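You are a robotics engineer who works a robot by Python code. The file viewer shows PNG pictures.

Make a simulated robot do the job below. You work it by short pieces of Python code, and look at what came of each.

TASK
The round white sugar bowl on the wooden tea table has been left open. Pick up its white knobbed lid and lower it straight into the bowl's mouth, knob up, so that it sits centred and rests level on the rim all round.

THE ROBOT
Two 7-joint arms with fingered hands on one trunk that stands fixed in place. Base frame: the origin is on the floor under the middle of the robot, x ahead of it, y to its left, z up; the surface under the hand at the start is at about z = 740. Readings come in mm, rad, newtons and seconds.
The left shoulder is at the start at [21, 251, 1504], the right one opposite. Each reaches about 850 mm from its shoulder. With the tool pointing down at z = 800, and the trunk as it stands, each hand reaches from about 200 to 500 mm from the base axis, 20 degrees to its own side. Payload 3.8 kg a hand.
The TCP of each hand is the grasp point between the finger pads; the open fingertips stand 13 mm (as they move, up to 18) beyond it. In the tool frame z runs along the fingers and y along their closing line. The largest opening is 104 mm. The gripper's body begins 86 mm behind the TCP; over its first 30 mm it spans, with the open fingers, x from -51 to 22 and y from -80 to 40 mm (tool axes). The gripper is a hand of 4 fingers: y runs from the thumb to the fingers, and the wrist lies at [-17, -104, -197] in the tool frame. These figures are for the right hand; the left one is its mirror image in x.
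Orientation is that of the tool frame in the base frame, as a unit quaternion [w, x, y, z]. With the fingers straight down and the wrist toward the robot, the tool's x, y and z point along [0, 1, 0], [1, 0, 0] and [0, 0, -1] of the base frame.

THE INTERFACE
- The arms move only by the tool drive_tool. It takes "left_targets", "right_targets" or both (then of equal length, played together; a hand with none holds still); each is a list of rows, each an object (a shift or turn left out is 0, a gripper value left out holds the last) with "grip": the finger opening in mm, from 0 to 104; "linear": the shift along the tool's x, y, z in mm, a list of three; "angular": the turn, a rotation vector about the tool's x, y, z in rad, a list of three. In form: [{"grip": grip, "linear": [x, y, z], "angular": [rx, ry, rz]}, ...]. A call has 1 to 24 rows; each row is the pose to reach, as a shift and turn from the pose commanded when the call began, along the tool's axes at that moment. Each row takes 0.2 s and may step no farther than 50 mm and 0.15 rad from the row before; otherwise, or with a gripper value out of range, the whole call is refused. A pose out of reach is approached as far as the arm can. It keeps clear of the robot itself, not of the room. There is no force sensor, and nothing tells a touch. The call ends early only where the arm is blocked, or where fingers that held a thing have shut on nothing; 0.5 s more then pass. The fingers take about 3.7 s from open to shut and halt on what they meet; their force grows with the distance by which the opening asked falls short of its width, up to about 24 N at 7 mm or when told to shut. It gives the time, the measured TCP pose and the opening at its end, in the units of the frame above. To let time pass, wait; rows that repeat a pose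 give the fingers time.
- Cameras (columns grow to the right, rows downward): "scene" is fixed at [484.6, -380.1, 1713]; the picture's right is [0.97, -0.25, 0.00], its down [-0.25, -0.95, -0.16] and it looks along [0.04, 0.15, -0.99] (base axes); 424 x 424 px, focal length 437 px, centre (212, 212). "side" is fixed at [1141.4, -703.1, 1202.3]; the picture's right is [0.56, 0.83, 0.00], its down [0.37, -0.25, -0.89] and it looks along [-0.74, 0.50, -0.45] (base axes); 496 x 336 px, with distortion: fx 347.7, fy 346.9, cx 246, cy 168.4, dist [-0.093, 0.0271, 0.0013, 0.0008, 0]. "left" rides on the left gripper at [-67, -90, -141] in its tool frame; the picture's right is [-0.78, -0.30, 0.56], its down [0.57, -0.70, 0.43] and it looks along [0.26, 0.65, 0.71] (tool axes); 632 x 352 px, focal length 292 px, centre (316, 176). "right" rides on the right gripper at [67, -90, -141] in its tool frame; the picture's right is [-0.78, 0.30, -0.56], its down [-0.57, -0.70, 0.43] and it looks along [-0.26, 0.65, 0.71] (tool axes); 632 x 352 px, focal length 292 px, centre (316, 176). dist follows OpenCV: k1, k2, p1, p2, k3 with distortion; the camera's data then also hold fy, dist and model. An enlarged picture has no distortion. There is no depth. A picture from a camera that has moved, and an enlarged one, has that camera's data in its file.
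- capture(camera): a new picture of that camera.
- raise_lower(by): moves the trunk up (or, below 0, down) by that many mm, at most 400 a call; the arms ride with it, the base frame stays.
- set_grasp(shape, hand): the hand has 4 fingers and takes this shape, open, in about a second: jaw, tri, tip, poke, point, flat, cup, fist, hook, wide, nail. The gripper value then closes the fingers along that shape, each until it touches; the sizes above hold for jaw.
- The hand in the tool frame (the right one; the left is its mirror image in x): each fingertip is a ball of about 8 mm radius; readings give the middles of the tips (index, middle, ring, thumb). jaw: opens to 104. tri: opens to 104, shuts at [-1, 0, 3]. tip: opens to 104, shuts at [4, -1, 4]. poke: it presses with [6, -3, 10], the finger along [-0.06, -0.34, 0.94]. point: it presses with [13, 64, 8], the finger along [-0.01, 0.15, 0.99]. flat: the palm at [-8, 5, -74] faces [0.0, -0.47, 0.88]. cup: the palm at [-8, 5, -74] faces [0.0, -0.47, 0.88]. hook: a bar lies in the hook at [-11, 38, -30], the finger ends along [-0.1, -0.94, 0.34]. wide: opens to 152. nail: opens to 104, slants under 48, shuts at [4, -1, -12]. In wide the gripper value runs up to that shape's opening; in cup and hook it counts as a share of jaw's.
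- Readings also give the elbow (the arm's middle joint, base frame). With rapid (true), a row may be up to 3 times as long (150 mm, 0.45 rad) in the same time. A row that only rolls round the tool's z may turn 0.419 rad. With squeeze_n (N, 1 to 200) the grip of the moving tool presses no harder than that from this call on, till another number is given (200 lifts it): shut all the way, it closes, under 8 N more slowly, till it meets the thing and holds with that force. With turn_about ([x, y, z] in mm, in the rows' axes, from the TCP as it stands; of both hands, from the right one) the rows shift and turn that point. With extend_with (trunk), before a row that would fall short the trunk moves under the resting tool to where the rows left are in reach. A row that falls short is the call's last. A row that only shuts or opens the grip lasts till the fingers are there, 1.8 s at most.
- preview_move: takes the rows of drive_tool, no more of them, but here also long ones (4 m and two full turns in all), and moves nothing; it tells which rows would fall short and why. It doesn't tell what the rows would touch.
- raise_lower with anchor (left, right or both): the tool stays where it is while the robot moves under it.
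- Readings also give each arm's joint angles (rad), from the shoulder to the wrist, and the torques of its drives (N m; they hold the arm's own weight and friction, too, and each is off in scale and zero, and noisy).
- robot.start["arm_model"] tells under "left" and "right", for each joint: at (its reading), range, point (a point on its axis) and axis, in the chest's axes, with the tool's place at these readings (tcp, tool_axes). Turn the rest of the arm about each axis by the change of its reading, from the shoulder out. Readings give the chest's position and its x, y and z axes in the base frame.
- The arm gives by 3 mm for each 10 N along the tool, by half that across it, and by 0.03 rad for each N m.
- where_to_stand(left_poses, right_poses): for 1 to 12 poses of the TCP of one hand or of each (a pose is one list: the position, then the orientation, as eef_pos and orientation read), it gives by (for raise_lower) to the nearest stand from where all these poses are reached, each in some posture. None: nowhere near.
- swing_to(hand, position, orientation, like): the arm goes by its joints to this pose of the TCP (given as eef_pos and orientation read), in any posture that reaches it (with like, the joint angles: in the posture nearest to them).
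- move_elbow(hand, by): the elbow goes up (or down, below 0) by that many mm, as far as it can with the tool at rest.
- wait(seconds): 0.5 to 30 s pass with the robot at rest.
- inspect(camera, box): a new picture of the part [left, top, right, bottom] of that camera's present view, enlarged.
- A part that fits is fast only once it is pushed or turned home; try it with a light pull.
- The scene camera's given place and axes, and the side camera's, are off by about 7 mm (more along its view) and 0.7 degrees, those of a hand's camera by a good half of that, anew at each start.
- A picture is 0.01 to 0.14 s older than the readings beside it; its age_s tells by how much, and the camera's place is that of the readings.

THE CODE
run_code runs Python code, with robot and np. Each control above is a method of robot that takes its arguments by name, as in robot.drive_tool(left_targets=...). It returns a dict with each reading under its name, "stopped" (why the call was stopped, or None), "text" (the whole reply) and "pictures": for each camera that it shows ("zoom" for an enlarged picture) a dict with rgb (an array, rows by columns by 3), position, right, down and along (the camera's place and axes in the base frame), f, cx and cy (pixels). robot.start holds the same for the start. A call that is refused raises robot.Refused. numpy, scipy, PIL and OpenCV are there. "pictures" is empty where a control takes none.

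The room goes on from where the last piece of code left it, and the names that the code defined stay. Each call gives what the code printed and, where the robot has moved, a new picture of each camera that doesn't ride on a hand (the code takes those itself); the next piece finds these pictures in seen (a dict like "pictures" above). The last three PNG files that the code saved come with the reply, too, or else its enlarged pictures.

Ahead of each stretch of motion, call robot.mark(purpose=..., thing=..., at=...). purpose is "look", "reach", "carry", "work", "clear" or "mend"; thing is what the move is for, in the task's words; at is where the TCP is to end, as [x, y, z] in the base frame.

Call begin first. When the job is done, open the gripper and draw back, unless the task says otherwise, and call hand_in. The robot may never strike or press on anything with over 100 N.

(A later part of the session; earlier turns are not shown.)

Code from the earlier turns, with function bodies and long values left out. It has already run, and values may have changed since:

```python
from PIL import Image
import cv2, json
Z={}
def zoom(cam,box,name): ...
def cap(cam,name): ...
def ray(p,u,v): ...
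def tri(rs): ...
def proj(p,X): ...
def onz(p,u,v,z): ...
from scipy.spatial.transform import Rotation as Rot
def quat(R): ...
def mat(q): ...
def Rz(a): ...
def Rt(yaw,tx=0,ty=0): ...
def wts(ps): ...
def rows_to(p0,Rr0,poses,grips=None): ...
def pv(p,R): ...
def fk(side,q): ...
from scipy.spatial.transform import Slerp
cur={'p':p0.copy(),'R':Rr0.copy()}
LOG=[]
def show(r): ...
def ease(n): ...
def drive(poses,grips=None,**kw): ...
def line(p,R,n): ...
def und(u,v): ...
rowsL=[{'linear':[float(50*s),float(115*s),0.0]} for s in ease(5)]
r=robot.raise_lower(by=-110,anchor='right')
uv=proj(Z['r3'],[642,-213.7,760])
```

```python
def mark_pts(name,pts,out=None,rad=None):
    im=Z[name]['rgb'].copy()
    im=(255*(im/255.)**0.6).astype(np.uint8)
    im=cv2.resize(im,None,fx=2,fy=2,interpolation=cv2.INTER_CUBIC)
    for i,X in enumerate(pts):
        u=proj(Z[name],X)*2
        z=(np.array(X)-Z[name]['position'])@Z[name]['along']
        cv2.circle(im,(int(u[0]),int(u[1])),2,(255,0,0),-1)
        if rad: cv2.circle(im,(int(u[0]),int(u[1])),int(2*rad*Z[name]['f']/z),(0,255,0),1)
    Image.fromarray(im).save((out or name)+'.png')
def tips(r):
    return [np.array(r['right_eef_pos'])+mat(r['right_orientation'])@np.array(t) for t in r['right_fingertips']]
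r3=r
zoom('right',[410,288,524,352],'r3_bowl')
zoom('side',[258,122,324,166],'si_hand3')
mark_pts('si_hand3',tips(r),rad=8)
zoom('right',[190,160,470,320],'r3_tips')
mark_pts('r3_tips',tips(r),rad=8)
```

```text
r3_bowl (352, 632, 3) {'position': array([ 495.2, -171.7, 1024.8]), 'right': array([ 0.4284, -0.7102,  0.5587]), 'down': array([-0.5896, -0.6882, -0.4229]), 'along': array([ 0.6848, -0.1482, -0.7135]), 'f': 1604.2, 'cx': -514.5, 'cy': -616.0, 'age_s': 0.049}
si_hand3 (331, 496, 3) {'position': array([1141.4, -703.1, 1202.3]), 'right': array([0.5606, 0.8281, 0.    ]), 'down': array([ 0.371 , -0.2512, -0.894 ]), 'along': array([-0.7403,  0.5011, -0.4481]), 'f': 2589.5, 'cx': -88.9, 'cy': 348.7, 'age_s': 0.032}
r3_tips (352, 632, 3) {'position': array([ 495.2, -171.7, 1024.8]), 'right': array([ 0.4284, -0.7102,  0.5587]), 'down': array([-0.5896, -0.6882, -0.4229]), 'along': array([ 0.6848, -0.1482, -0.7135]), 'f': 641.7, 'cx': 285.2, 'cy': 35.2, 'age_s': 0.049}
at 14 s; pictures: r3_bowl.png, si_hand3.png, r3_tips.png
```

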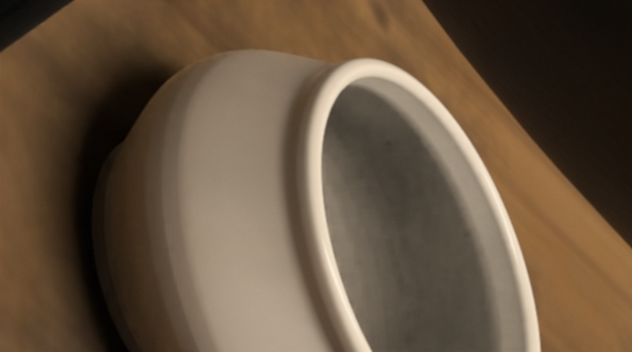

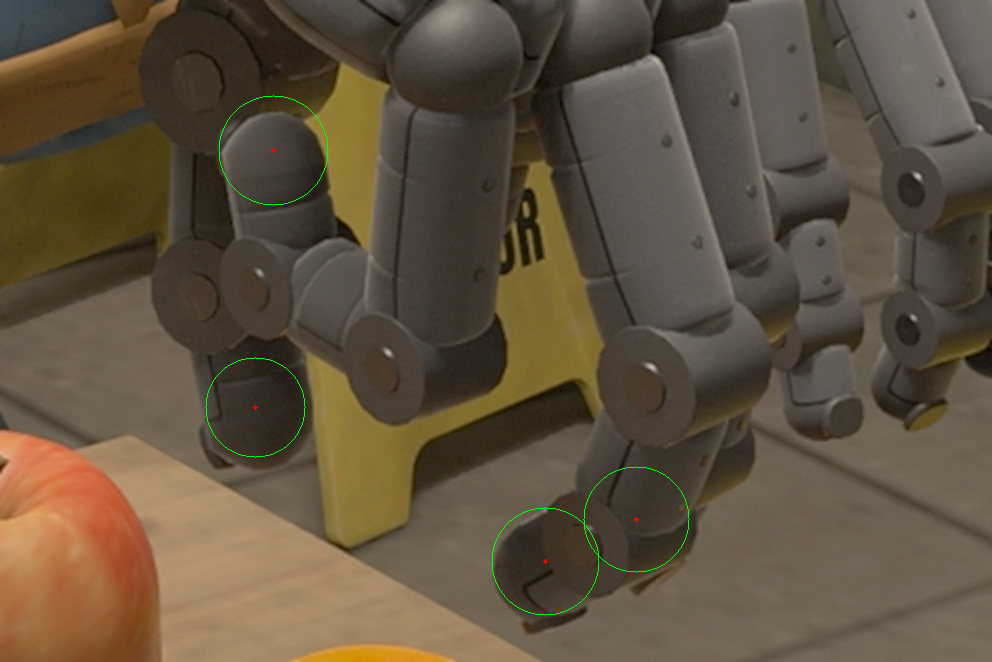

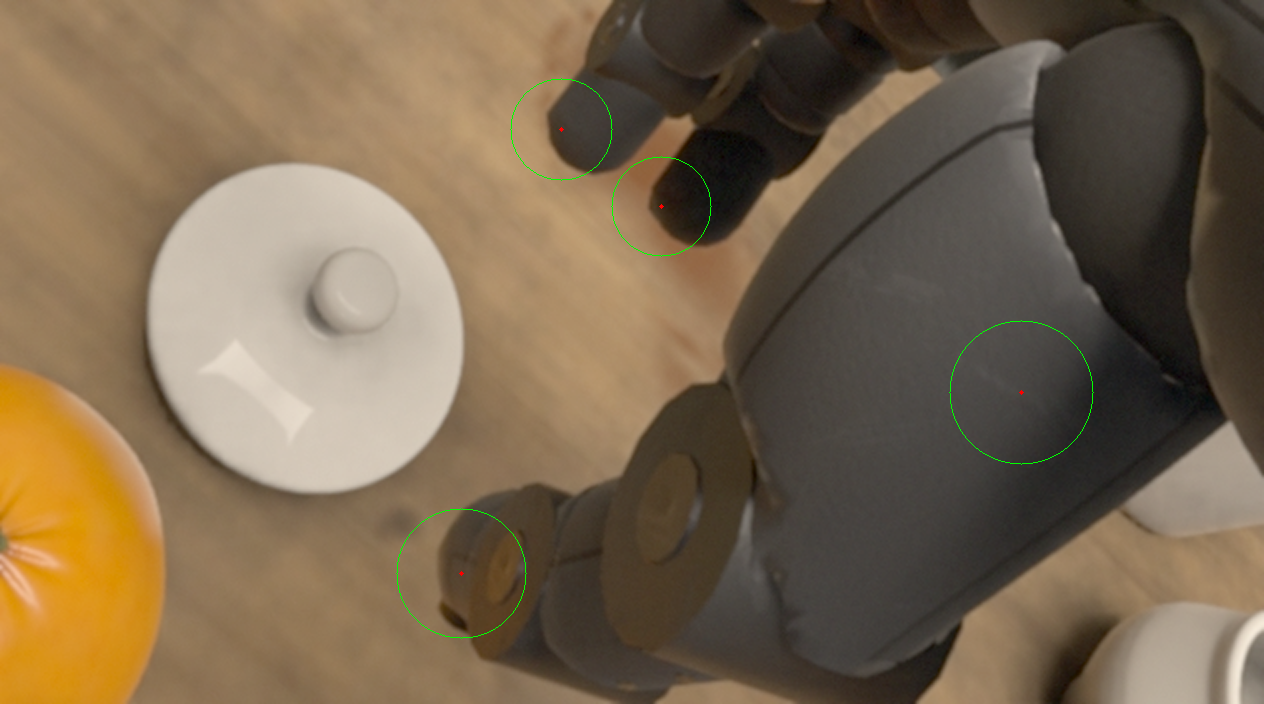

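```python
zoom('scene',[285,90,365,170],'sc_corner')
zoom('side',[355,215,455,282],'si_corner')
zoom('right',[224,30,324,86],'r3_corner')
```

```text
sc_corner (424, 424, 3) {'position': array([ 484.6, -380.1, 1713. ]), 'right': array([ 0.9673, -0.2536,  0.    ]), 'down': array([-0.2504, -0.955 , -0.1589]), 'along': array([ 0.0403,  0.1537, -0.9873]), 'f': 2315.6, 'cx': -386.9, 'cy': 646.6, 'age_s': 0.027}
si_corner (331, 496, 3) {'position': array([1141.4, -703.1, 1202.3]), 'right': array([0.5606, 0.8281, 0.    ]), 'down': array([ 0.371 , -0.2512, -0.894 ]), 'along': array([-0.7403,  0.5011, -0.4481]), 'f': 1610.6, 'cx': -509.8, 'cy': -217.4, 'age_s': 0.032}
r3_corner (352, 632, 3) {'position': array([ 495.2, -171.7, 1024.8]), 'right': array([ 0.4284, -0.7102,  0.5587]), 'down': array([-0.5896, -0.6882, -0.4229]), 'along': array([ 0.6848, -0.1482, -0.7135]), 'f': 1833.4, 'cx': 580.0, 'cy': 917.7, 'age_s': 0.049}
at 14 s; pictures: sc_corner.png, si_corner.png, r3_corner.png
```

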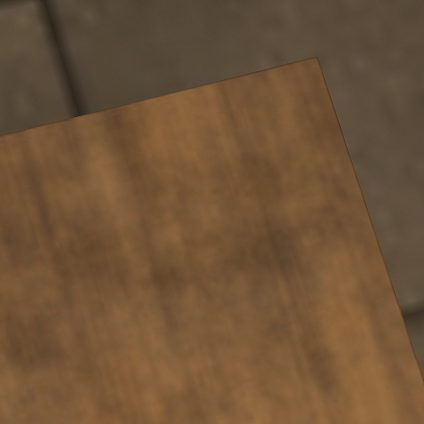

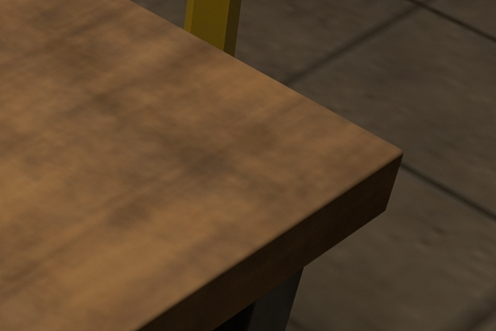

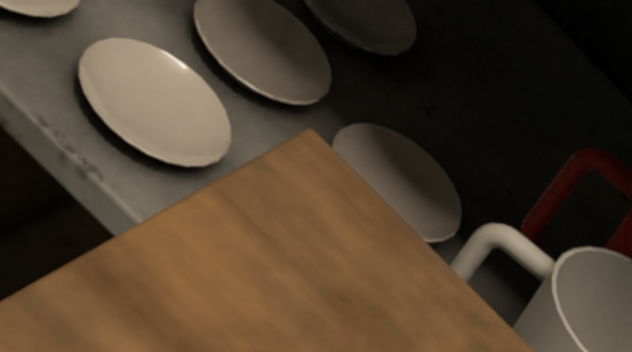

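```python
from scipy.optimize import least_squares
from scipy.ndimage import map_coordinates, gaussian_filter
def edges(name,seed,w=4,n=72,sign=-1,ch=2,keep=None,minstep=4):
    # seed: rough points on an ellipse; returns subpixel edge points (pixel centres at +0.5)
    im=gaussian_filter(Z[name]['rgb'][...,ch].astype(float),0.7)
    pts=np.array(seed,np.float32)
    for it in range(3):
        (cx,cy),(a,b),th=cv2.fitEllipseDirect(pts.astype(np.float32));th=np.radians(th);a/=2;b/=2
        M=np.array([[np.cos(th),-np.sin(th)],[np.sin(th),np.cos(th)]])
        out=[];off=[]
        for t in np.linspace(0,2*np.pi,n,endpoint=False):
            c=np.array([cx,cy])+M@[a*np.cos(t),b*np.sin(t)];nn=M@[b*np.cos(t),a*np.sin(t)];nn/=np.linalg.norm(nn)
            if not(w<c[0]<im.shape[1]-w and w<c[1]<im.shape[0]-w):continue
            if keep and not keep(*c):continue
            ww=w if it==0 else 2.5
            s=np.arange(-ww,ww+.01,.1);P=c[None]+s[:,None]*nn-0.5
            v=map_coordinates(im,[P[:,1],P[:,0]],order=3);g=np.gradient(v,s)
            g=sign*g if sign else abs(g)
            i=np.argmax(g)
            if g[i]>minstep and 0<i<len(s)-1: out.append(P[i]+0.5);off.append(s[i])
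        pts=np.array(out);off=np.array(off)
        if it>0: pts=pts[abs(off)<1.3]
    return pts
E={}
E['lid','sc_lid']=edges('sc_lid',[(89,215),(211,94),(335,215),(211,336),(125,130),(298,300)])
E['lid','si_lid']=edges('si_lid',[(140,155),(360,170),(250,223),(215,101),(165,116),(330,126),(320,212),(170,200)],keep=lambda u,v:not(220<u<290 and v<130) and v<185)
E['lid','r1_lid']=edges('r1_lid',[(165,182),(310,39),(438,170),(295,314),(212,75),(392,276)])
E['lid','r2_lid']=edges('r2_lid',[(181,188),(285,79),(407,203),(303,313),(212,108),(375,284)])
E['lid','r3_lid']=edges('r3_lid',[(187,186),(291,76),(413,201),(309,311),(218,106),(381,282)])
E['bowl','sc_bowl']=edges('sc_bowl',[(116,211),(230,94),(349,214),(233,333),(150,128),(315,298)])
E['bowlin','sc_bowl']=edges('sc_bowl',[(129,211),(230,106),(336,214),(233,319),(305,138),(305,288)],keep=lambda u,v:u>250)
E['bowl','si_bowl']=edges('si_bowl',[(133,128),(245,51),(343,110),(225,187),(165,76),(310,163)],keep=lambda u,v:v<130)
E['bowlin','si_bowl']=edges('si_bowl',[(145,127),(245,59),(331,110),(225,179),(172,82),(302,157)],sign=1,keep=lambda u,v:v>105 and not 180<u<305)
E['bowl','r3_bowl']=edges('r3_bowl',[(302,150),(320,80),(362,58),(430,93),(500,195),(538,320),(330,310)],keep=lambda u,v:u>345 and (u>420 or v<120))
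E['bowlin','r3_bowl']=edges('r3_bowl',[(322,160),(335,97),(365,77),(420,105),(485,195),(526,325),(355,320)],sign=1,keep=lambda u,v:u<375 and v>85)
for k,v in E.items():print(k,len(v))
OBS={'knob':{'sc_lid':(219,199.5),'si_lid':(254,107),'r_lid':(325.5,124.5),'l_lid':(292,132.5),'r1_lid':(332,153.5),'r2_lid':(330,169),'r3_lid':(335.5,166.5)},
'spot':{'sc_lid':(186,374),'si_lid':(112,194),'r_lid':(384,319),'l_lid':(478,129),'r1_lid':(376,332),'r2_lid':(361,334),'r3_lid':(366,331)},
'corner':{'sc_corner':(317,58),'si_corner':(403,152),'r3_corner':(310,127)}}
r1=LOG[0]
TIP=[('r3_tips',0,(299,61)),('r3_tips',1,(350.5,98)),('r3_tips',3,(252.5,280))]
TIPS=[('si_hand3',r3,3,(129,207)),('si_hand3',r3,1,(273,283)),('si_hand3',r3,2,(137.5,81.5)),('si_hand1',r1,3,(165,263)),('si_hand1',r1,1,(271,297)),('si_hand1',r1,2,(171,144))]
def camof(n): return {'sc':'scene','si':'side'}.get(n[:2],'right' if n[0]=='r' else 'left')
def shot(n): return None if n[0]=='s' else n.split('_')[0]
def axes(p):
    A=np.array([p['right'],p['down'],p['along']]).T;U,_,V=np.linalg.svd(A);return U@V
CT=np.array([67,-90,-141.]);AT=axes({'right':np.array([-.7757,.2988,-.557]),'down':np.array([-.573,-.7018,.4232]),'along':np.array([-.265,.6474,.7147])})
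def circ_dist(o,D,c,R,nrm=np.array([0,0,1.])):
    # signed distance of rays to a circle (positive outside)
    e1=np.cross(nrm,[0,1,0]);e1/=np.linalg.norm(e1);e2=np.cross(nrm,e1)
    H=o+D*(((c-o)@nrm)/(D@nrm))[:,None]-c
    t=np.arctan2(H@e2,H@e1);sg=np.sign(np.linalg.norm(H,axis=1)-R)
    for it in range(8):
        P=c+R*(np.cos(t)[:,None]*e1+np.sin(t)[:,None]*e2)-o;T=R*(-np.sin(t)[:,None]*e1+np.cos(t)[:,None]*e2)
        K=-(P+o-c)
        P=P-D*(P*D).sum(1)[:,None];T=T-D*(T*D).sum(1)[:,None]
        t=t-np.clip((P*T).sum(1)/np.maximum((T*T).sum(1)+(P*K).sum(1),0.3*(T*T).sum(1)),-.2,.2)
    return sg*np.linalg.norm(P,axis=1)
def BA(extra=None,extra0={}):
    shots=sorted({shot(n) for d in OBS.values() for n in d if shot(n)}|{shot(n) for _,n in E if shot(n)})
    V={c:np.zeros(6) for c in ['scene','side','right','left']};V.update({s:np.zeros(6) for s in shots})
    for k,d in OBS.items(): V[k]=tri([ray(Z[n],*uv) for n,uv in d.items()])[0]
    V['lid']=np.array([640,-212,747,38.]);V['bowl']=np.array([707,-498,803,37.5,2.2]);V.update(extra0)
    keys=list(V);ix=np.cumsum([0]+[len(V[k]) for k in keys])
    def unp(x): return {k:x[ix[i]:ix[i+1]] for i,k in enumerate(keys)}
    def res(x,parts=False):
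        W=unp(x);o_={}
        for c in ['scene','side']: o_[c]=np.r_[W[c][:3]/[5,5,9],W[c][3:]/0.009]
        for c in ['right','left']: o_[c]=np.r_[W[c][:3]/[3,3,5],W[c][3:]/0.005]
        for s in shots:o_[s]=np.r_[W[s][:3]/0.8,W[s][3:]/0.002]
        for k,d in OBS.items():
            for n,uv in d.items():
                o,D=rays(W,n,[uv]);o_[k,n]=np.cross(D[0],W[k]-o)/(0.3 if k=='knob' else 0.6)
        for (k,n),pts in E.items():
            o,D=rays(W,n,pts)
            if k=='lid':e=circ_dist(o,D,W['lid'][:3],W['lid'][3])-1.3
            elif k in('bowl','bowlin'): e=circ_dist(o,D,W['bowl'][:3],W['bowl'][3])-W['bowl'][4]*(1 if k=='bowl' else -1)
            o_[k,n]=e/0.5
        o_['axis']=(W['knob'][:2]-W['lid'][:2])/0.2
        o_['flat']=np.array([W['spot'][2]-W['corner'][2]])/1.0
        for n,i,uv in TIP:
            p=Z[n];d=np.array([(uv[0]-p['cx'])/p['f'],(uv[1]-p['cy'])/p['f'],1]);d/=np.linalg.norm(d)
            d=AT@Rot.from_rotvec(W['right'][3:]).as_matrix()@d
            o_['tip',n,i]=np.cross(d,np.array(r3['right_fingertips'][i])-CT-AT@W['right'][:3])/1.0
        for n,rr,i,uv in TIPS:
            o,D=rays(W,n,[uv]);o_['tip',n,i]=np.cross(D[0],tips(rr)[i]-o)/1.5
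        if extra:o_.update(extra(W))
        return o_ if parts else np.concatenate(list(o_.values()))
    s=least_squares(res,np.concatenate([V[k] for k in keys]),loss='soft_l1',f_scale=2,x_scale='jac')
    sd=unp(np.sqrt(np.diag(np.linalg.inv(s.jac.T@s.jac))))
    return unp(s.x),sd,res(s.x,True)
def campose(W,n):
    p=Z[n];A=axes(p);c=W[camof(n)].copy()
    if shot(n) in W:c=c+W[shot(n)]
    return p['position']+A@c[:3],A@Rot.from_rotvec(c[3:]).as_matrix()
def rays(W,n,pts):
    p=Z[n];o,A=campose(W,n);pts=np.array(pts,float)
    D=np.c_[(pts[:,0]-p['cx'])/p['f'],(pts[:,1]-p['cy'])/p['f'],np.ones(len(pts))]@A.T
    return o,D/np.linalg.norm(D,axis=1)[:,None]
np.set_printoptions(precision=3,suppress=True,linewidth=160)
W,sd,rs=BA()
for k in W:print(k,W[k],sd[k])
print({k:round(float(np.sqrt(np.mean(v**2))),2) for k,v in rs.items()})
```

```text
('lid', 'sc_lid') 72
('lid', 'si_lid') 38
('lid', 'r1_lid') 72
('lid', 'r2_lid') 72
('lid', 'r3_lid') 72
('bowl', 'sc_bowl') 71
('bowlin', 'sc_bowl') 7
('bowl', 'si_bowl') 39
('bowlin', 'si_bowl') 24
('bowl', 'r3_bowl') 25
('bowlin', 'r3_bowl') 19
scene [-1.89  -4.131 -1.408 -0.003  0.007 -0.002] [3.675 3.319 3.49  0.003 0.004 0.003]
side [ 0.796  3.387 -1.059  0.006 -0.001 -0.004] [2.547 2.151 3.533 0.003 0.003 0.002]
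right [-2.735  0.335 -0.388  0.002 -0.003  0.008] [0.723 0.759 1.096 0.003 0.002 0.003]
left [ 2.786  0.394 -1.766 -0.     0.004  0.003] [2.595 2.379 4.133 0.004 0.004 0.005]
l [ 0.181  0.028 -0.045 -0.     0.001  0.001] [0.798 0.789 0.797 0.002 0.002 0.002]
r [ 0.299 -0.089  0.024  0.     0.001  0.   ] [0.75  0.732 0.786 0.002 0.002 0.002]
r1 [ 0.04   0.068 -0.278 -0.    -0.    -0.   ] [0.67  0.661 0.655 0.002 0.002 0.002]
r2 [ 0.472 -0.486 -0.299  0.001  0.001 -0.   ] [0.639 0.605 0.591 0.002 0.002 0.002]
r3 [-0.704  0.369  0.59   0.    -0.002  0.001] [0.675 0.582 0.601 0.002 0.002 0.002]
knob [ 639.256 -209.909  771.021] [0.927 0.796 1.058]
spot [ 619.241 -256.366  739.933] [0.958 0.851 1.209]
corner [900.047 -50.94  739.107] [1.845 1.525 1.383]
lid [ 639.294 -210.029  748.928   37.907] [0.934 0.806 1.122 0.17 ]
bowl [ 707.513 -495.266  803.648   37.223    2.02 ] [1.339 1.474 1.03  0.172 0.072]
{'scene': 0.53, 'side': 0.44, 'right': 0.82, 'left': 0.59, 'l': 0.19, 'r': 0.28, 'r1': 0.17, 'r2': 0.42, 'r3': 0.62, ('knob', 'sc_lid'): 0.14, ('knob', 'si_lid'): 0.27, ('knob', 'r_lid'): 0.08, ('knob', 'l_lid'): 0.21, ('knob', 'r1_lid'): 0.03, ('knob', 'r2_lid'): 0.13, ('knob', 'r3_lid'): 0.24, ('spot', 'sc_lid'): 0.42, ('spot', 'si_lid'): 0.45, ('spot', 'r_lid'): 0.08, ('spot', 'l_lid'): 0.42, ('spot', 'r1_lid'): 0.14, ('spot', 'r2_lid'): 0.25, ('spot', 'r3_lid'): 0.48, ('corner', 'sc_corner'): 0.29, ('corner', 'si_corner'): 0.29, ('corner', 'r3_corner'): 0.27, ('lid', 'sc_lid'): 0.07, ('lid', 'si_lid'): 0.26, ('lid', 'r1_lid'): 0.07, ('lid', 'r2_lid'): 0.15, ('lid', 'r3_lid'): 0.14, ('bowl', 'sc_bowl'): 0.25, ('bowlin', 'sc_bowl'): 1.23, ('bowl', 'si_bowl'): 0.22, ('bowlin', 'si_bowl'): 0.47, ('bowl', 'r3_bowl'): 0.24, ('bowlin', 'r3_bowl'): 0.12, 'axis': 0.44, 'flat': 0.83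, ('tip', 'r3_tips', 0): 0.17, ('tip', 'r3_tips', 1): 0.44, ('tip', 'r3_tips', 3): 0.28, ('tip', 'si_hand3', 3): 0.29, ('tip', 'si_hand3', 1): 0.37, ('tip', 'si_hand3', 2): 0.14, ('tip', 'si_hand1', 3): 0.21, ('tip', 'si_hand1', 1): 0.23, ('tip', 'si_hand1', 2): 0.36}
at 14 s; pictures: none, as the robot has not moved
```

```python
RG=Rt(10)
G=np.array([*W['knob'][:2],773.5])-RG@np.array([-1.0,0.6,0])
print(G)
def bez(P,R,n):
    from math import comb
    P=[cur['p']]+[np.array(p,float) for p in P];m=len(P)-1
    sl=Slerp([0,1],Rot.from_matrix([cur['R'],R]))
    return [(sum(comb(m,i)*s**i*(1-s)**(m-i)*P[i] for i in range(m+1)),sl(min(s,1)).as_matrix()) for s in ease(n)]
cur['p']=np.array([594.3,-221.6,881.8])
robot.mark(purpose='reach',thing='white knobbed lid',at=[float(v) for v in G])
r=drive(bez([G+[0,0,80],G+[0,0,22]],RG,7),[49,46,43,40,40,40,40])
r4=r
zoom('right',[210,170,410,320],'r4_lid')
zoom('side',[262,176,337,226],'si_hand4')
def cproj(W,n,X):
    p=Z[n];o,A=campose(W,n);d=(np.array(X)-o)@A
    return np.stack([p['cx']+p['f']*d[...,0]/d[...,2],p['cy']+p['f']*d[...,1]/d[...,2]],-1),d[...,2]
def overlay(name,pts,rads,curves=[],out=None):
    im=(255*(Z[name]['rgb']/255.)**0.6).astype(np.uint8)
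    im=cv2.resize(im,None,fx=2,fy=2,interpolation=cv2.INTER_CUBIC)
    for X,rad in zip(pts,rads):
        u,z=cproj(W,name,X);u=u*2
        cv2.circle(im,(int(u[0]),int(u[1])),2,(255,0,0),-1)
        cv2.circle(im,(int(u[0]),int(u[1])),int(2*rad*Z[name]['f']/z),(0,255,0),1)
    for C in curves:
        for u in cproj(W,name,C)[0]*2: cv2.circle(im,(int(u[0]),int(u[1])),1,(0,120,255),-1)
    Image.fromarray(im).save((out or name)+'.png')
for n in ['r4_lid','si_hand4']: overlay(n,tips(r)+[W['knob']],[8,8,8,8,9.7])
```

```text
[ 638.492 -209.028  773.5  ]
stopped None
time_s 15.7
right_eef_pos [638.7, -208.5, 795.4]
right_orientation [-0.003, 0.645, 0.765, 0.003]
right_gripper_width 39.5
right_fingertips [[9.4, 28.9, 3.9], [-11.0, 28.2, 4.2], [-30.2, -7.3, -54.3], [-0.1, -28.8, 2.9]]
right_joint angles [0.77, 0.295, -0.339, 1.632, 0.367, -1.463, 0.201]
right_joint torques [14.26, 1.26, 3.5, 6.91, -0.07, 0.86, -0.09]
right_elbow [282.3, -334.2, 864.2]
left_eef_pos [409.7, 5.3, 798.4]
left_elbow [189.2, 221.0, 804.6]
chest position [65.8, -0.3, 1109.0]
chest axes [[0.986, 0.0001, -0.1669], [0.0, 1.0, 0.0007], [0.1669, -0.0007, 0.986]]
r4_lid (352, 632, 3) {'position': array([ 539. , -159.4,  936.8]), 'right': array([ 0.423, -0.719,  0.551]), 'down': array([-0.595, -0.679, -0.429]), 'along': array([ 0.683, -0.147, -0.716]), 'f': 684.5, 'cx': 330.1, 'cy': 14.1, 'age_s': 0.044}
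si_hand4 (331, 496, 3) {'position': array([1141.4, -703.1, 1202.3]), 'right': array([0.561, 0.828, 0.   ]), 'down': array([ 0.371, -0.251, -0.894]), 'along': array([-0.74 ,  0.501, -0.448]), 'f': 2273.1, 'cx': -104.2, 'cy': -49.6, 'age_s': 0.027}
at 16 s; pictures: scene, side, r4_lid.png, si_hand4.png
```

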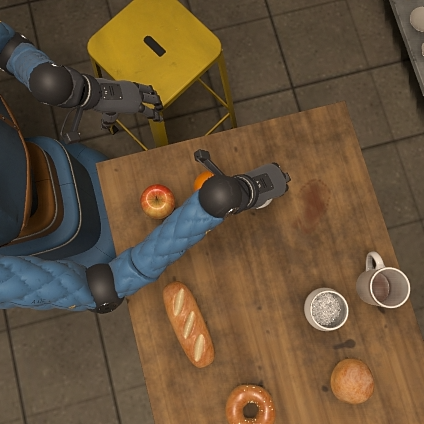

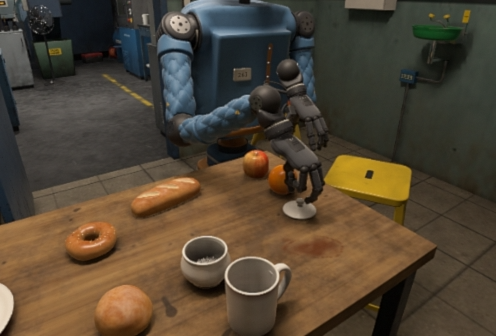

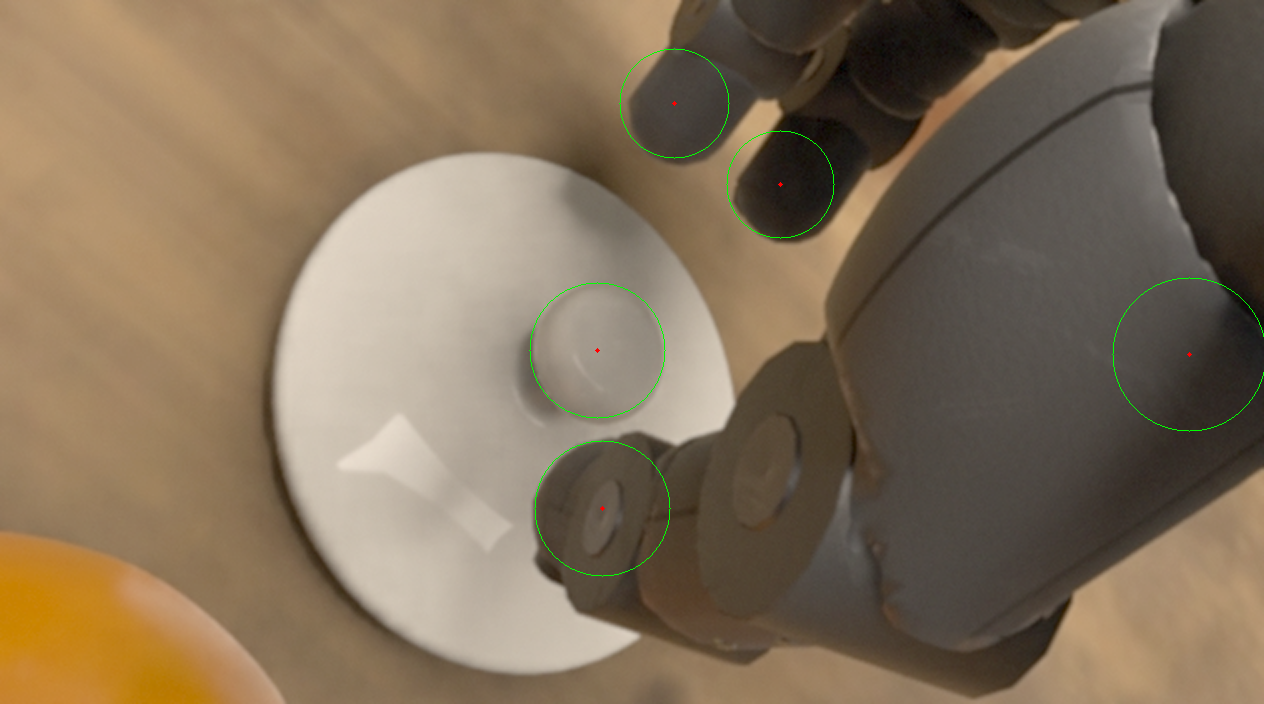

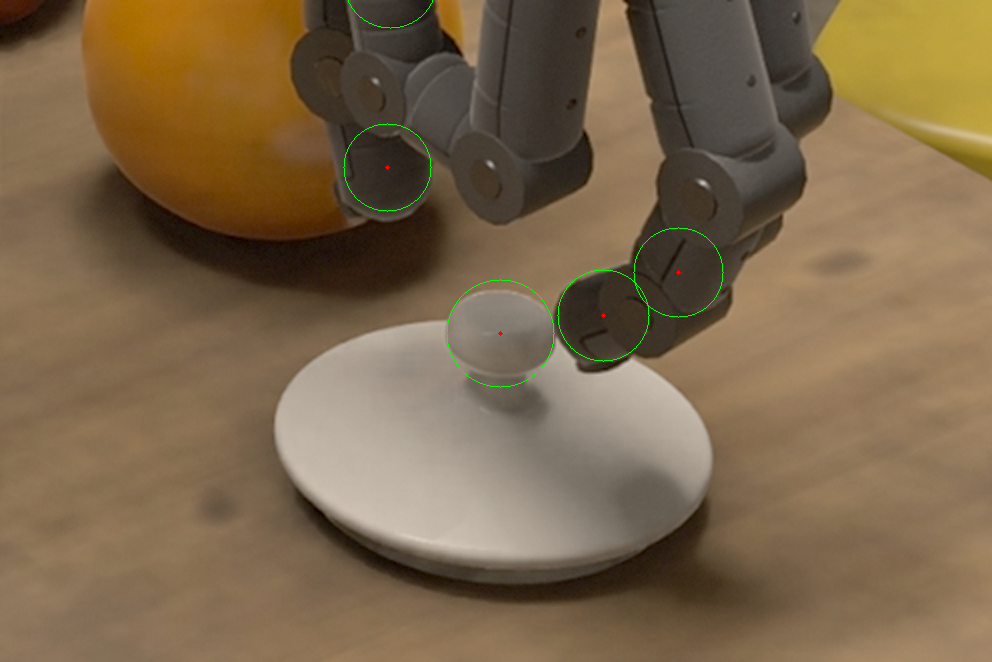

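```python
cur['R']=Slerp([0,1],Rot.from_matrix([cur['R'],mat(r['right_orientation'])]))(0.7).as_matrix()
G2=G+[0,-0.3,0.5]
ps=line(G2,RG,4)
r=drive(ps+[ps[-1]],[None]*4+[0],squeeze_n=10)
r5=r
zoom('right',[210,170,410,320],'r5_lid')
zoom('side',[262,176,337,226],'si_hand5')
for n in ['r5_lid','si_hand5']: overlay(n,tips(r)+[W['knob']],[8,8,8,8,9.7])
```

```text
stopped None
time_s 18.9
right_eef_pos [638.9, -208.8, 774.0]
right_orientation [-0.001, 0.642, 0.767, -0.002]
right_gripper_width 11.8
right_fingertips [[7.7, 13.6, 3.5], [-12.0, 10.9, 4.2], [-29.7, -7.4, -58.4], [-0.8, -16.4, 3.2]]
right_joint angles [0.742, 0.295, -0.349, 1.604, 0.358, -1.412, 0.188]
right_joint torques [14.52, 0.88, 3.55, 6.75, -0.02, 0.83, -0.1]
right_elbow [274.0, -330.1, 864.3]
left_eef_pos [409.6, 4.7, 799.0]
left_elbow [189.2, 221.0, 804.6]
chest position [65.9, -0.4, 1109.0]
chest axes [[0.986, 0.0001, -0.1669], [0.0, 1.0, 0.0007], [0.1669, -0.0007, 0.986]]
r5_lid (352, 632, 3) {'position': array([ 539.1, -159.5,  914.5]), 'right': array([ 0.431, -0.71 ,  0.556]), 'down': array([-0.59 , -0.688, -0.421]), 'along': array([ 0.682, -0.147, -0.716]), 'f': 684.5, 'cx': 330.1, 'cy': 14.1, 'age_s': 0.031}
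si_hand5 (331, 496, 3) {'position': array([1141.4, -703.1, 1202.3]), 'right': array([0.561, 0.828, 0.   ]), 'down': array([ 0.371, -0.251, -0.894]), 'along': array([-0.74 ,  0.501, -0.448]), 'f': 2273.1, 'cx': -104.2, 'cy': -49.6, 'age_s': 0.047}
at 19 s; pictures: scene, side, r5_lid.png, si_hand5.png
```

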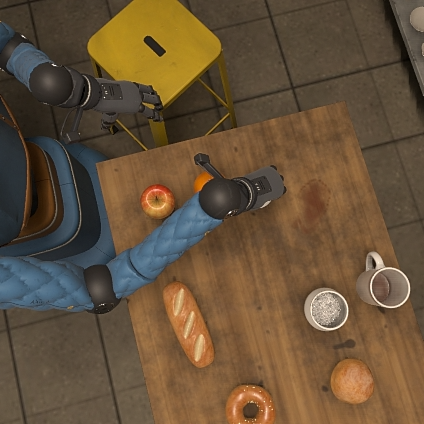

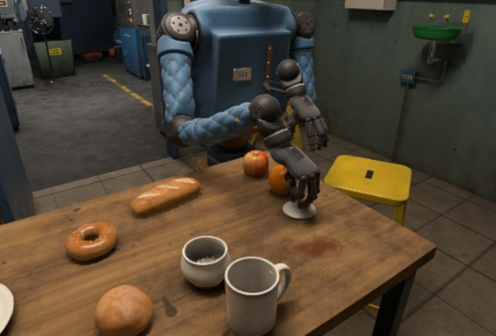

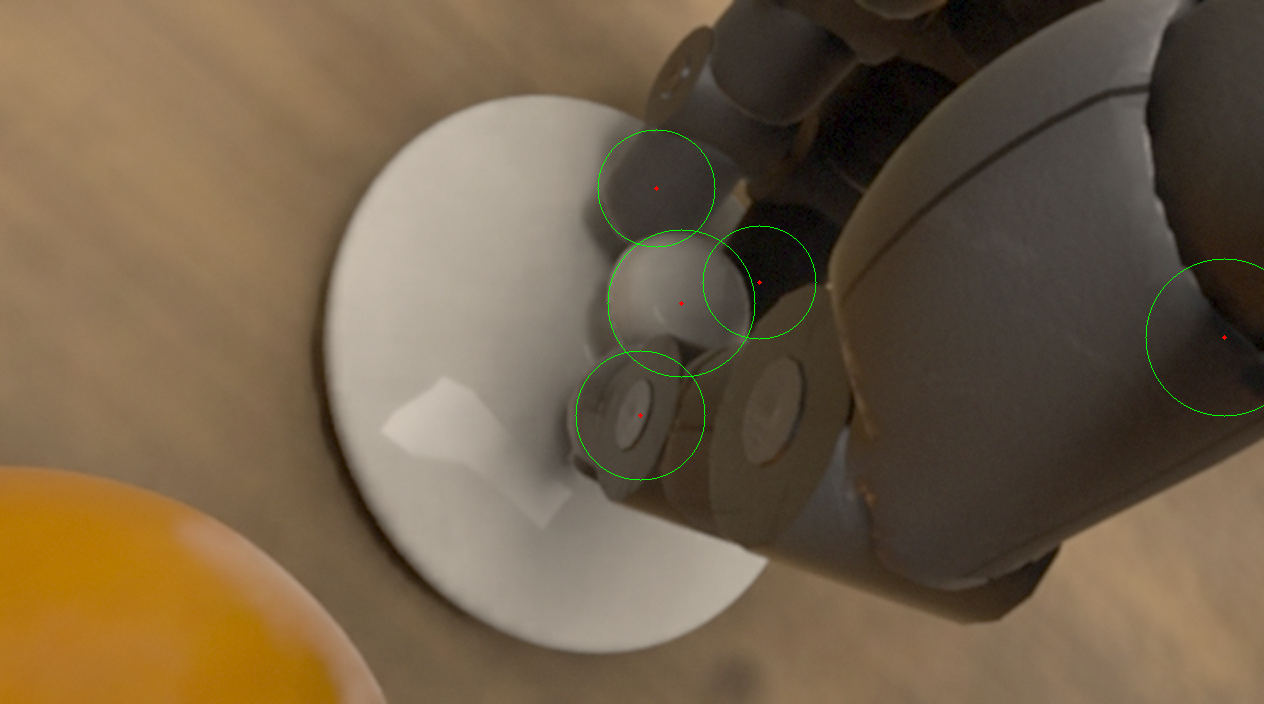

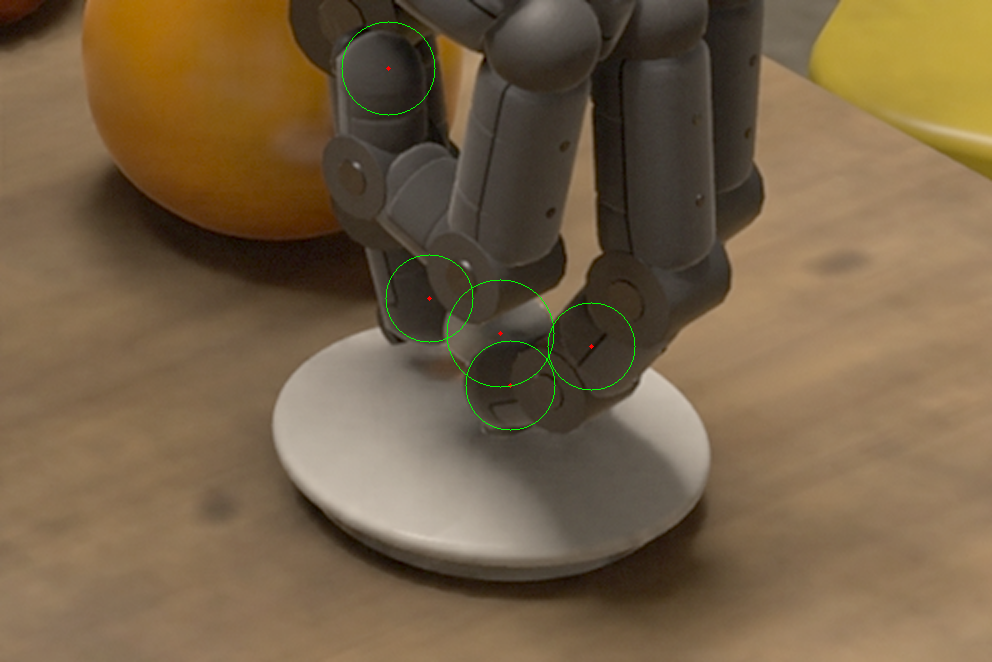

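```python
robot.mark(purpose='carry',thing='white knobbed lid',at=[707.5,-495,832])
r=drive(line(G2+[0,0,80],RG,6))
r6=r
zoom('right',[210,170,410,320],'r6_lid')
zoom('side',[264,146,339,196],'si_hand6')
def circle(c,R,n=np.array([0,0,1.]),N=72):
    e1=np.cross(n,[0,1,0]);e1/=np.linalg.norm(e1);e2=np.cross(n,e1);t=np.linspace(0,2*np.pi,N,endpoint=False)
    return np.array(c)+R*(np.cos(t)[:,None]*e1+np.sin(t)[:,None]*e2)
for n in ['r6_lid','si_hand6']: overlay(n,[W['knob']+[0,0,80]],[9.7],[circle(W['lid'][:3]+[0,0,80],39.2)])
```

```text
stopped None
time_s 20.7
right_eef_pos [635.8, -207.7, 853.1]
right_orientation [-0.001, 0.642, 0.767, -0.002]
right_gripper_width 13.1
right_fingertips [[7.7, 13.6, 3.5], [-12.0, 10.9, 4.2], [-29.6, -4.3, -64.4], [0.1, -15.3, 1.5]]
right_joint angles [0.866, 0.295, -0.328, 1.691, 0.4, -1.616, 0.211]
right_joint torques [15.78, 0.29, 3.32, 6.11, -0.17, 0.87, -0.07]
right_elbow [302.6, -335.3, 889.3]
left_eef_pos [409.6, 4.7, 799.0]
left_elbow [189.2, 221.0, 804.6]
chest position [65.9, -0.4, 1109.0]
chest axes [[0.986, 0.0001, -0.1669], [0.0, 1.0, 0.0007], [0.1669, -0.0007, 0.986]]
r6_lid (352, 632, 3) {'position': array([ 538. , -157.9,  996.1]), 'right': array([ 0.432, -0.711,  0.554]), 'down': array([-0.59 , -0.688, -0.423]), 'along': array([ 0.682, -0.144, -0.717]), 'f': 684.5, 'cx': 330.1, 'cy': 14.1, 'age_s': 0.05}
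si_hand6 (331, 496, 3) {'position': array([1141.4, -703.1, 1202.3]), 'right': array([0.561, 0.828, 0.   ]), 'down': array([ 0.371, -0.251, -0.894]), 'along': array([-0.74 ,  0.501, -0.448]), 'f': 2281.0, 'cx': -118.1, 'cy': 148.4, 'age_s': 0.033}
at 21 s; pictures: scene, side, r6_lid.png, si_hand6.png
```

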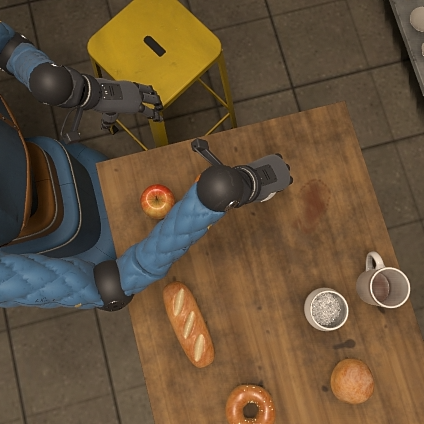

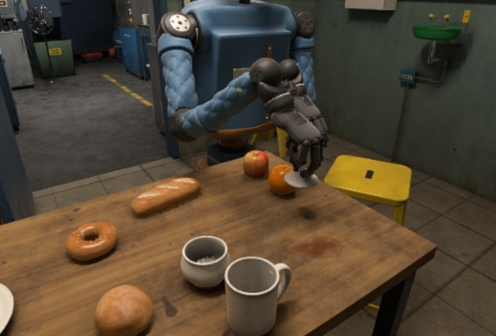

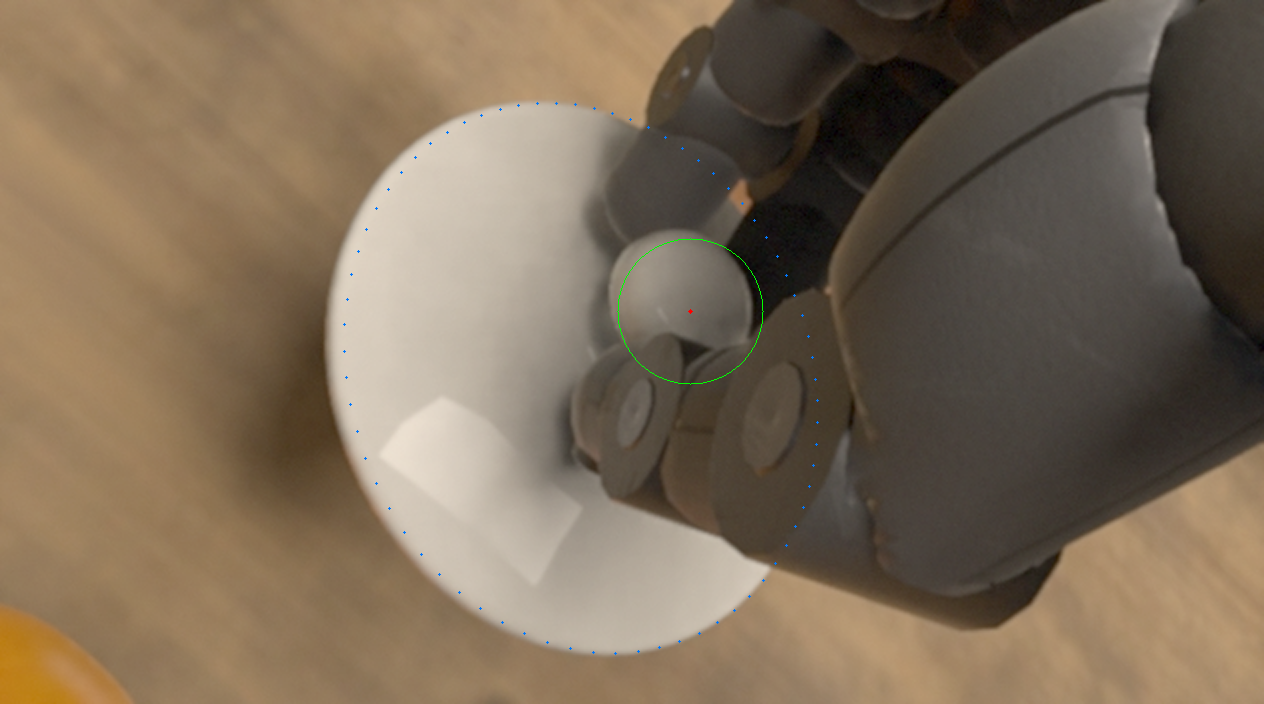

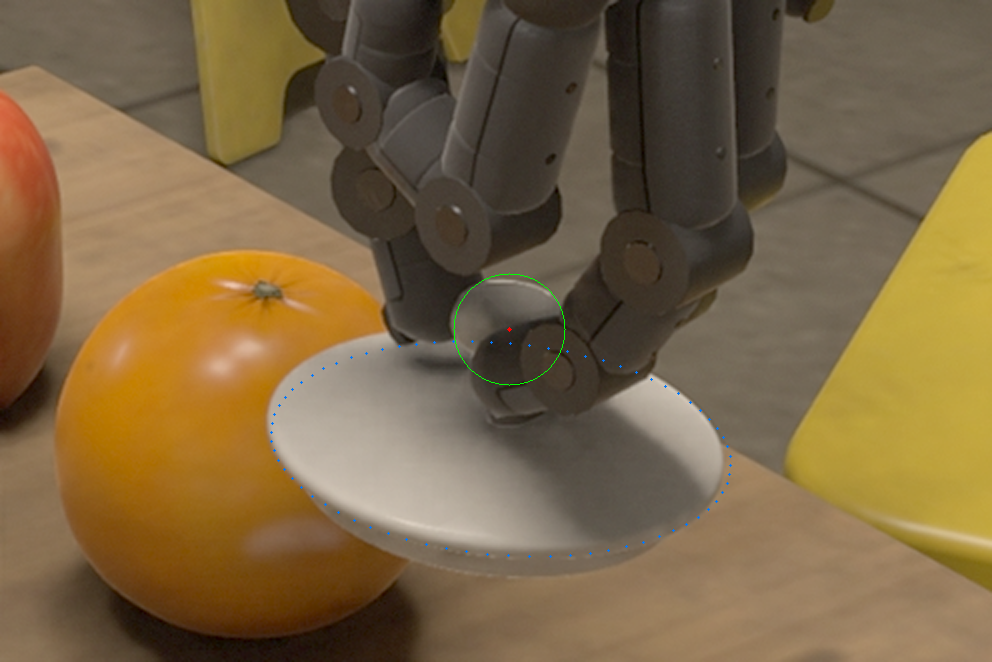

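```python
h=lambda L:[(a/2,b/2) for a,b in L]
seed_r=h([(326,340),(380,175),(540,101),(630,122),(380,510),(490,618),(610,656),(720,620),(765,570)])
keep_r=lambda u,v:(u<300 or v>290)
e_r=edges('r6_lid',seed_r,keep=keep_r,n=100)
e_s=edges('si_hand6',h([(268,420),(300,365),(375,335),(660,382),(724,460),(690,518),(530,556),(330,507)]),keep=lambda u,v:(u<185 and v<243) or (u>335 and v<255),n=120)
print(len(e_r),len(e_s))
def fitlid(obs,c0):
    def f(x):
        n=np.array([x[3],x[4],1]);n/=np.linalg.norm(n);out=[]
        for name,pts in obs:
            o,D=rays(W,name,pts)
            if name[0]=='r':o=o+x[5:8]
            out.append((circ_dist(o,D,x[:3],W['lid'][3],n)-1.3)/0.2)
        out.append(x[5:8]/1.0)
        return np.concatenate(out)
    s=least_squares(f,np.r_[c0,0,0,0,0,0],loss='soft_l1',x_scale='jac')
    sd=np.sqrt(np.diag(np.linalg.inv(s.jac.T@s.jac)))
    print('lid',s.x,'sd',sd,'rms mm',0.2*np.sqrt(np.mean(s.fun**2)),'tilt deg',np.degrees(np.hypot(*s.x[3:5])))
    n=np.array([s.x[3],s.x[4],1]);return s.x[:3],n/np.linalg.norm(n)
c6,n6=fitlid([('r6_lid',e_r),('si_hand6',e_s)],W['lid'][:3]+[0,0,80])
R6=mat(r6['right_orientation'])
print('in tool',R6.T@(c6-r6['right_eef_pos']),R6.T@(c6-cur['p']),R6.T@n6)
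overlay('si_hand6',[],[],[circle(c6,39.2,n6),circle(c6-9.2*n6,33,n6)])
```

```text
67 50
lid [ 635.611 -208.009  828.258    0.027    0.018   -1.937    0.225   -1.779] sd [0.544 0.523 0.391 0.003 0.003 0.542 0.519 0.431] rms mm 0.12338888007433224 tilt deg 1.8523909884671788
in tool [-0.246 -0.133 24.843] [ 1.832 -2.492 25.751] [ 0.012  0.025 -1.   ]
at 21 s; pictures: si_hand6.png
```

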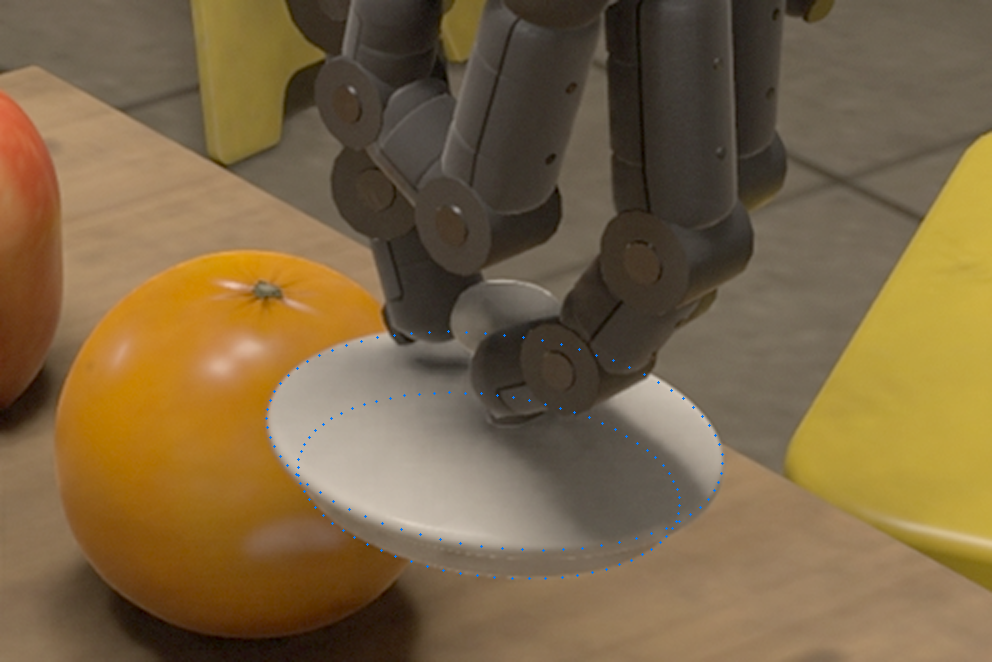

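```python
ct=R6.T@(c6-r6['right_eef_pos']);nt=R6.T@n6
def level(R,nt):
    n=R@nt;ax=np.cross(n,[0,0,1.]);return Rot.from_rotvec(ax).as_matrix()@R
RB=level(Rt(-15),nt)
B=W['bowl'][:3].copy()
H=np.array([B[0],B[1],826.])-RB@ct
print(H,RB@nt)
ps=bez([cur['p']+[20,-90,15],H+[-5,20,30],H],RB,13)
print(robot.preview_move(right_targets=rows_to(cur['p'],cur['R'],ps))['text'])
r=drive(ps);r7=r
zoom('right',[190,180,410,340],'r7_lid')
zoom('side',[165,215,250,285],'si_hand7')
zoom('scene',[291,275,361,345],'sc_hand7')
c=np.array(r['right_eef_pos'])+mat(r['right_orientation'])@ct
for n in ['r7_lid','si_hand7','sc_hand7']: overlay(n,[],[],[circle(c,39.2),circle(B,39.2)])
```

```text
[ 707.022 -495.182  850.839] [0. 0. 1.]
every row is in reach
right fingertips at the last pose, as now bent (base frame): [[723.0, -490.0, 847.0], [716.0, -508.0, 847.0], [694.0, -523.0, 914.0], [693.0, -491.0, 848.0]]
stopped None
time_s 23.8
right_eef_pos [707.5, -496.3, 851.6]
right_orientation [0.008, 0.792, 0.61, 0.011]
right_gripper_width 12.4
right_fingertips [[7.7, 13.6, 3.5], [-12.0, 10.9, 4.2], [-29.6, -4.3, -64.4], [0.4, -15.6, 3.6]]
right_joint angles [1.065, 0.546, -0.098, 1.051, 0.414, -1.29, 0.059]
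right_joint torques [16.69, 4.6, 2.91, 7.45, 0.06, 0.84, -0.03]
right_elbow [314.0, -416.1, 959.0]
left_eef_pos [409.6, 4.5, 799.0]
left_elbow [189.2, 221.0, 804.6]
chest position [65.2, -0.5, 1109.5]
chest axes [[0.9859, 0.0002, -0.1671], [0.0, 1.0, 0.0014], [0.1671, -0.0013, 0.9859]]
r7_lid (352, 632, 3) {'position': array([ 634.5, -409.7,  989.9]), 'right': array([ 0.07 , -0.826,  0.56 ]), 'down': array([-0.812, -0.373, -0.448]), 'along': array([ 0.579, -0.423, -0.697]), 'f': 641.7, 'cx': 351.2, 'cy': -8.8, 'age_s': 0.036}
si_hand7 (331, 496, 3) {'position': array([1141.4, -703.1, 1202.3]), 'right': array([0.561, 0.828, 0.   ]), 'down': array([ 0.371, -0.251, -0.894]), 'along': array([-0.74 ,  0.501, -0.448]), 'f': 1600.8, 'cx': 428.1, 'cy': -215.4, 'age_s': 0.052}
sc_hand7 (424, 424, 3) {'position': array([ 484.6, -380.1, 1713. ]), 'right': array([ 0.967, -0.254,  0.   ]), 'down': array([-0.25 , -0.955, -0.159]), 'along': array([ 0.04 ,  0.154, -0.987]), 'f': 2646.4, 'cx': -478.5, 'cy': -381.6, 'age_s': 0.047}
at 24 s; pictures: scene, side, r7_lid.png, si_hand7.png, sc_hand7.png
```

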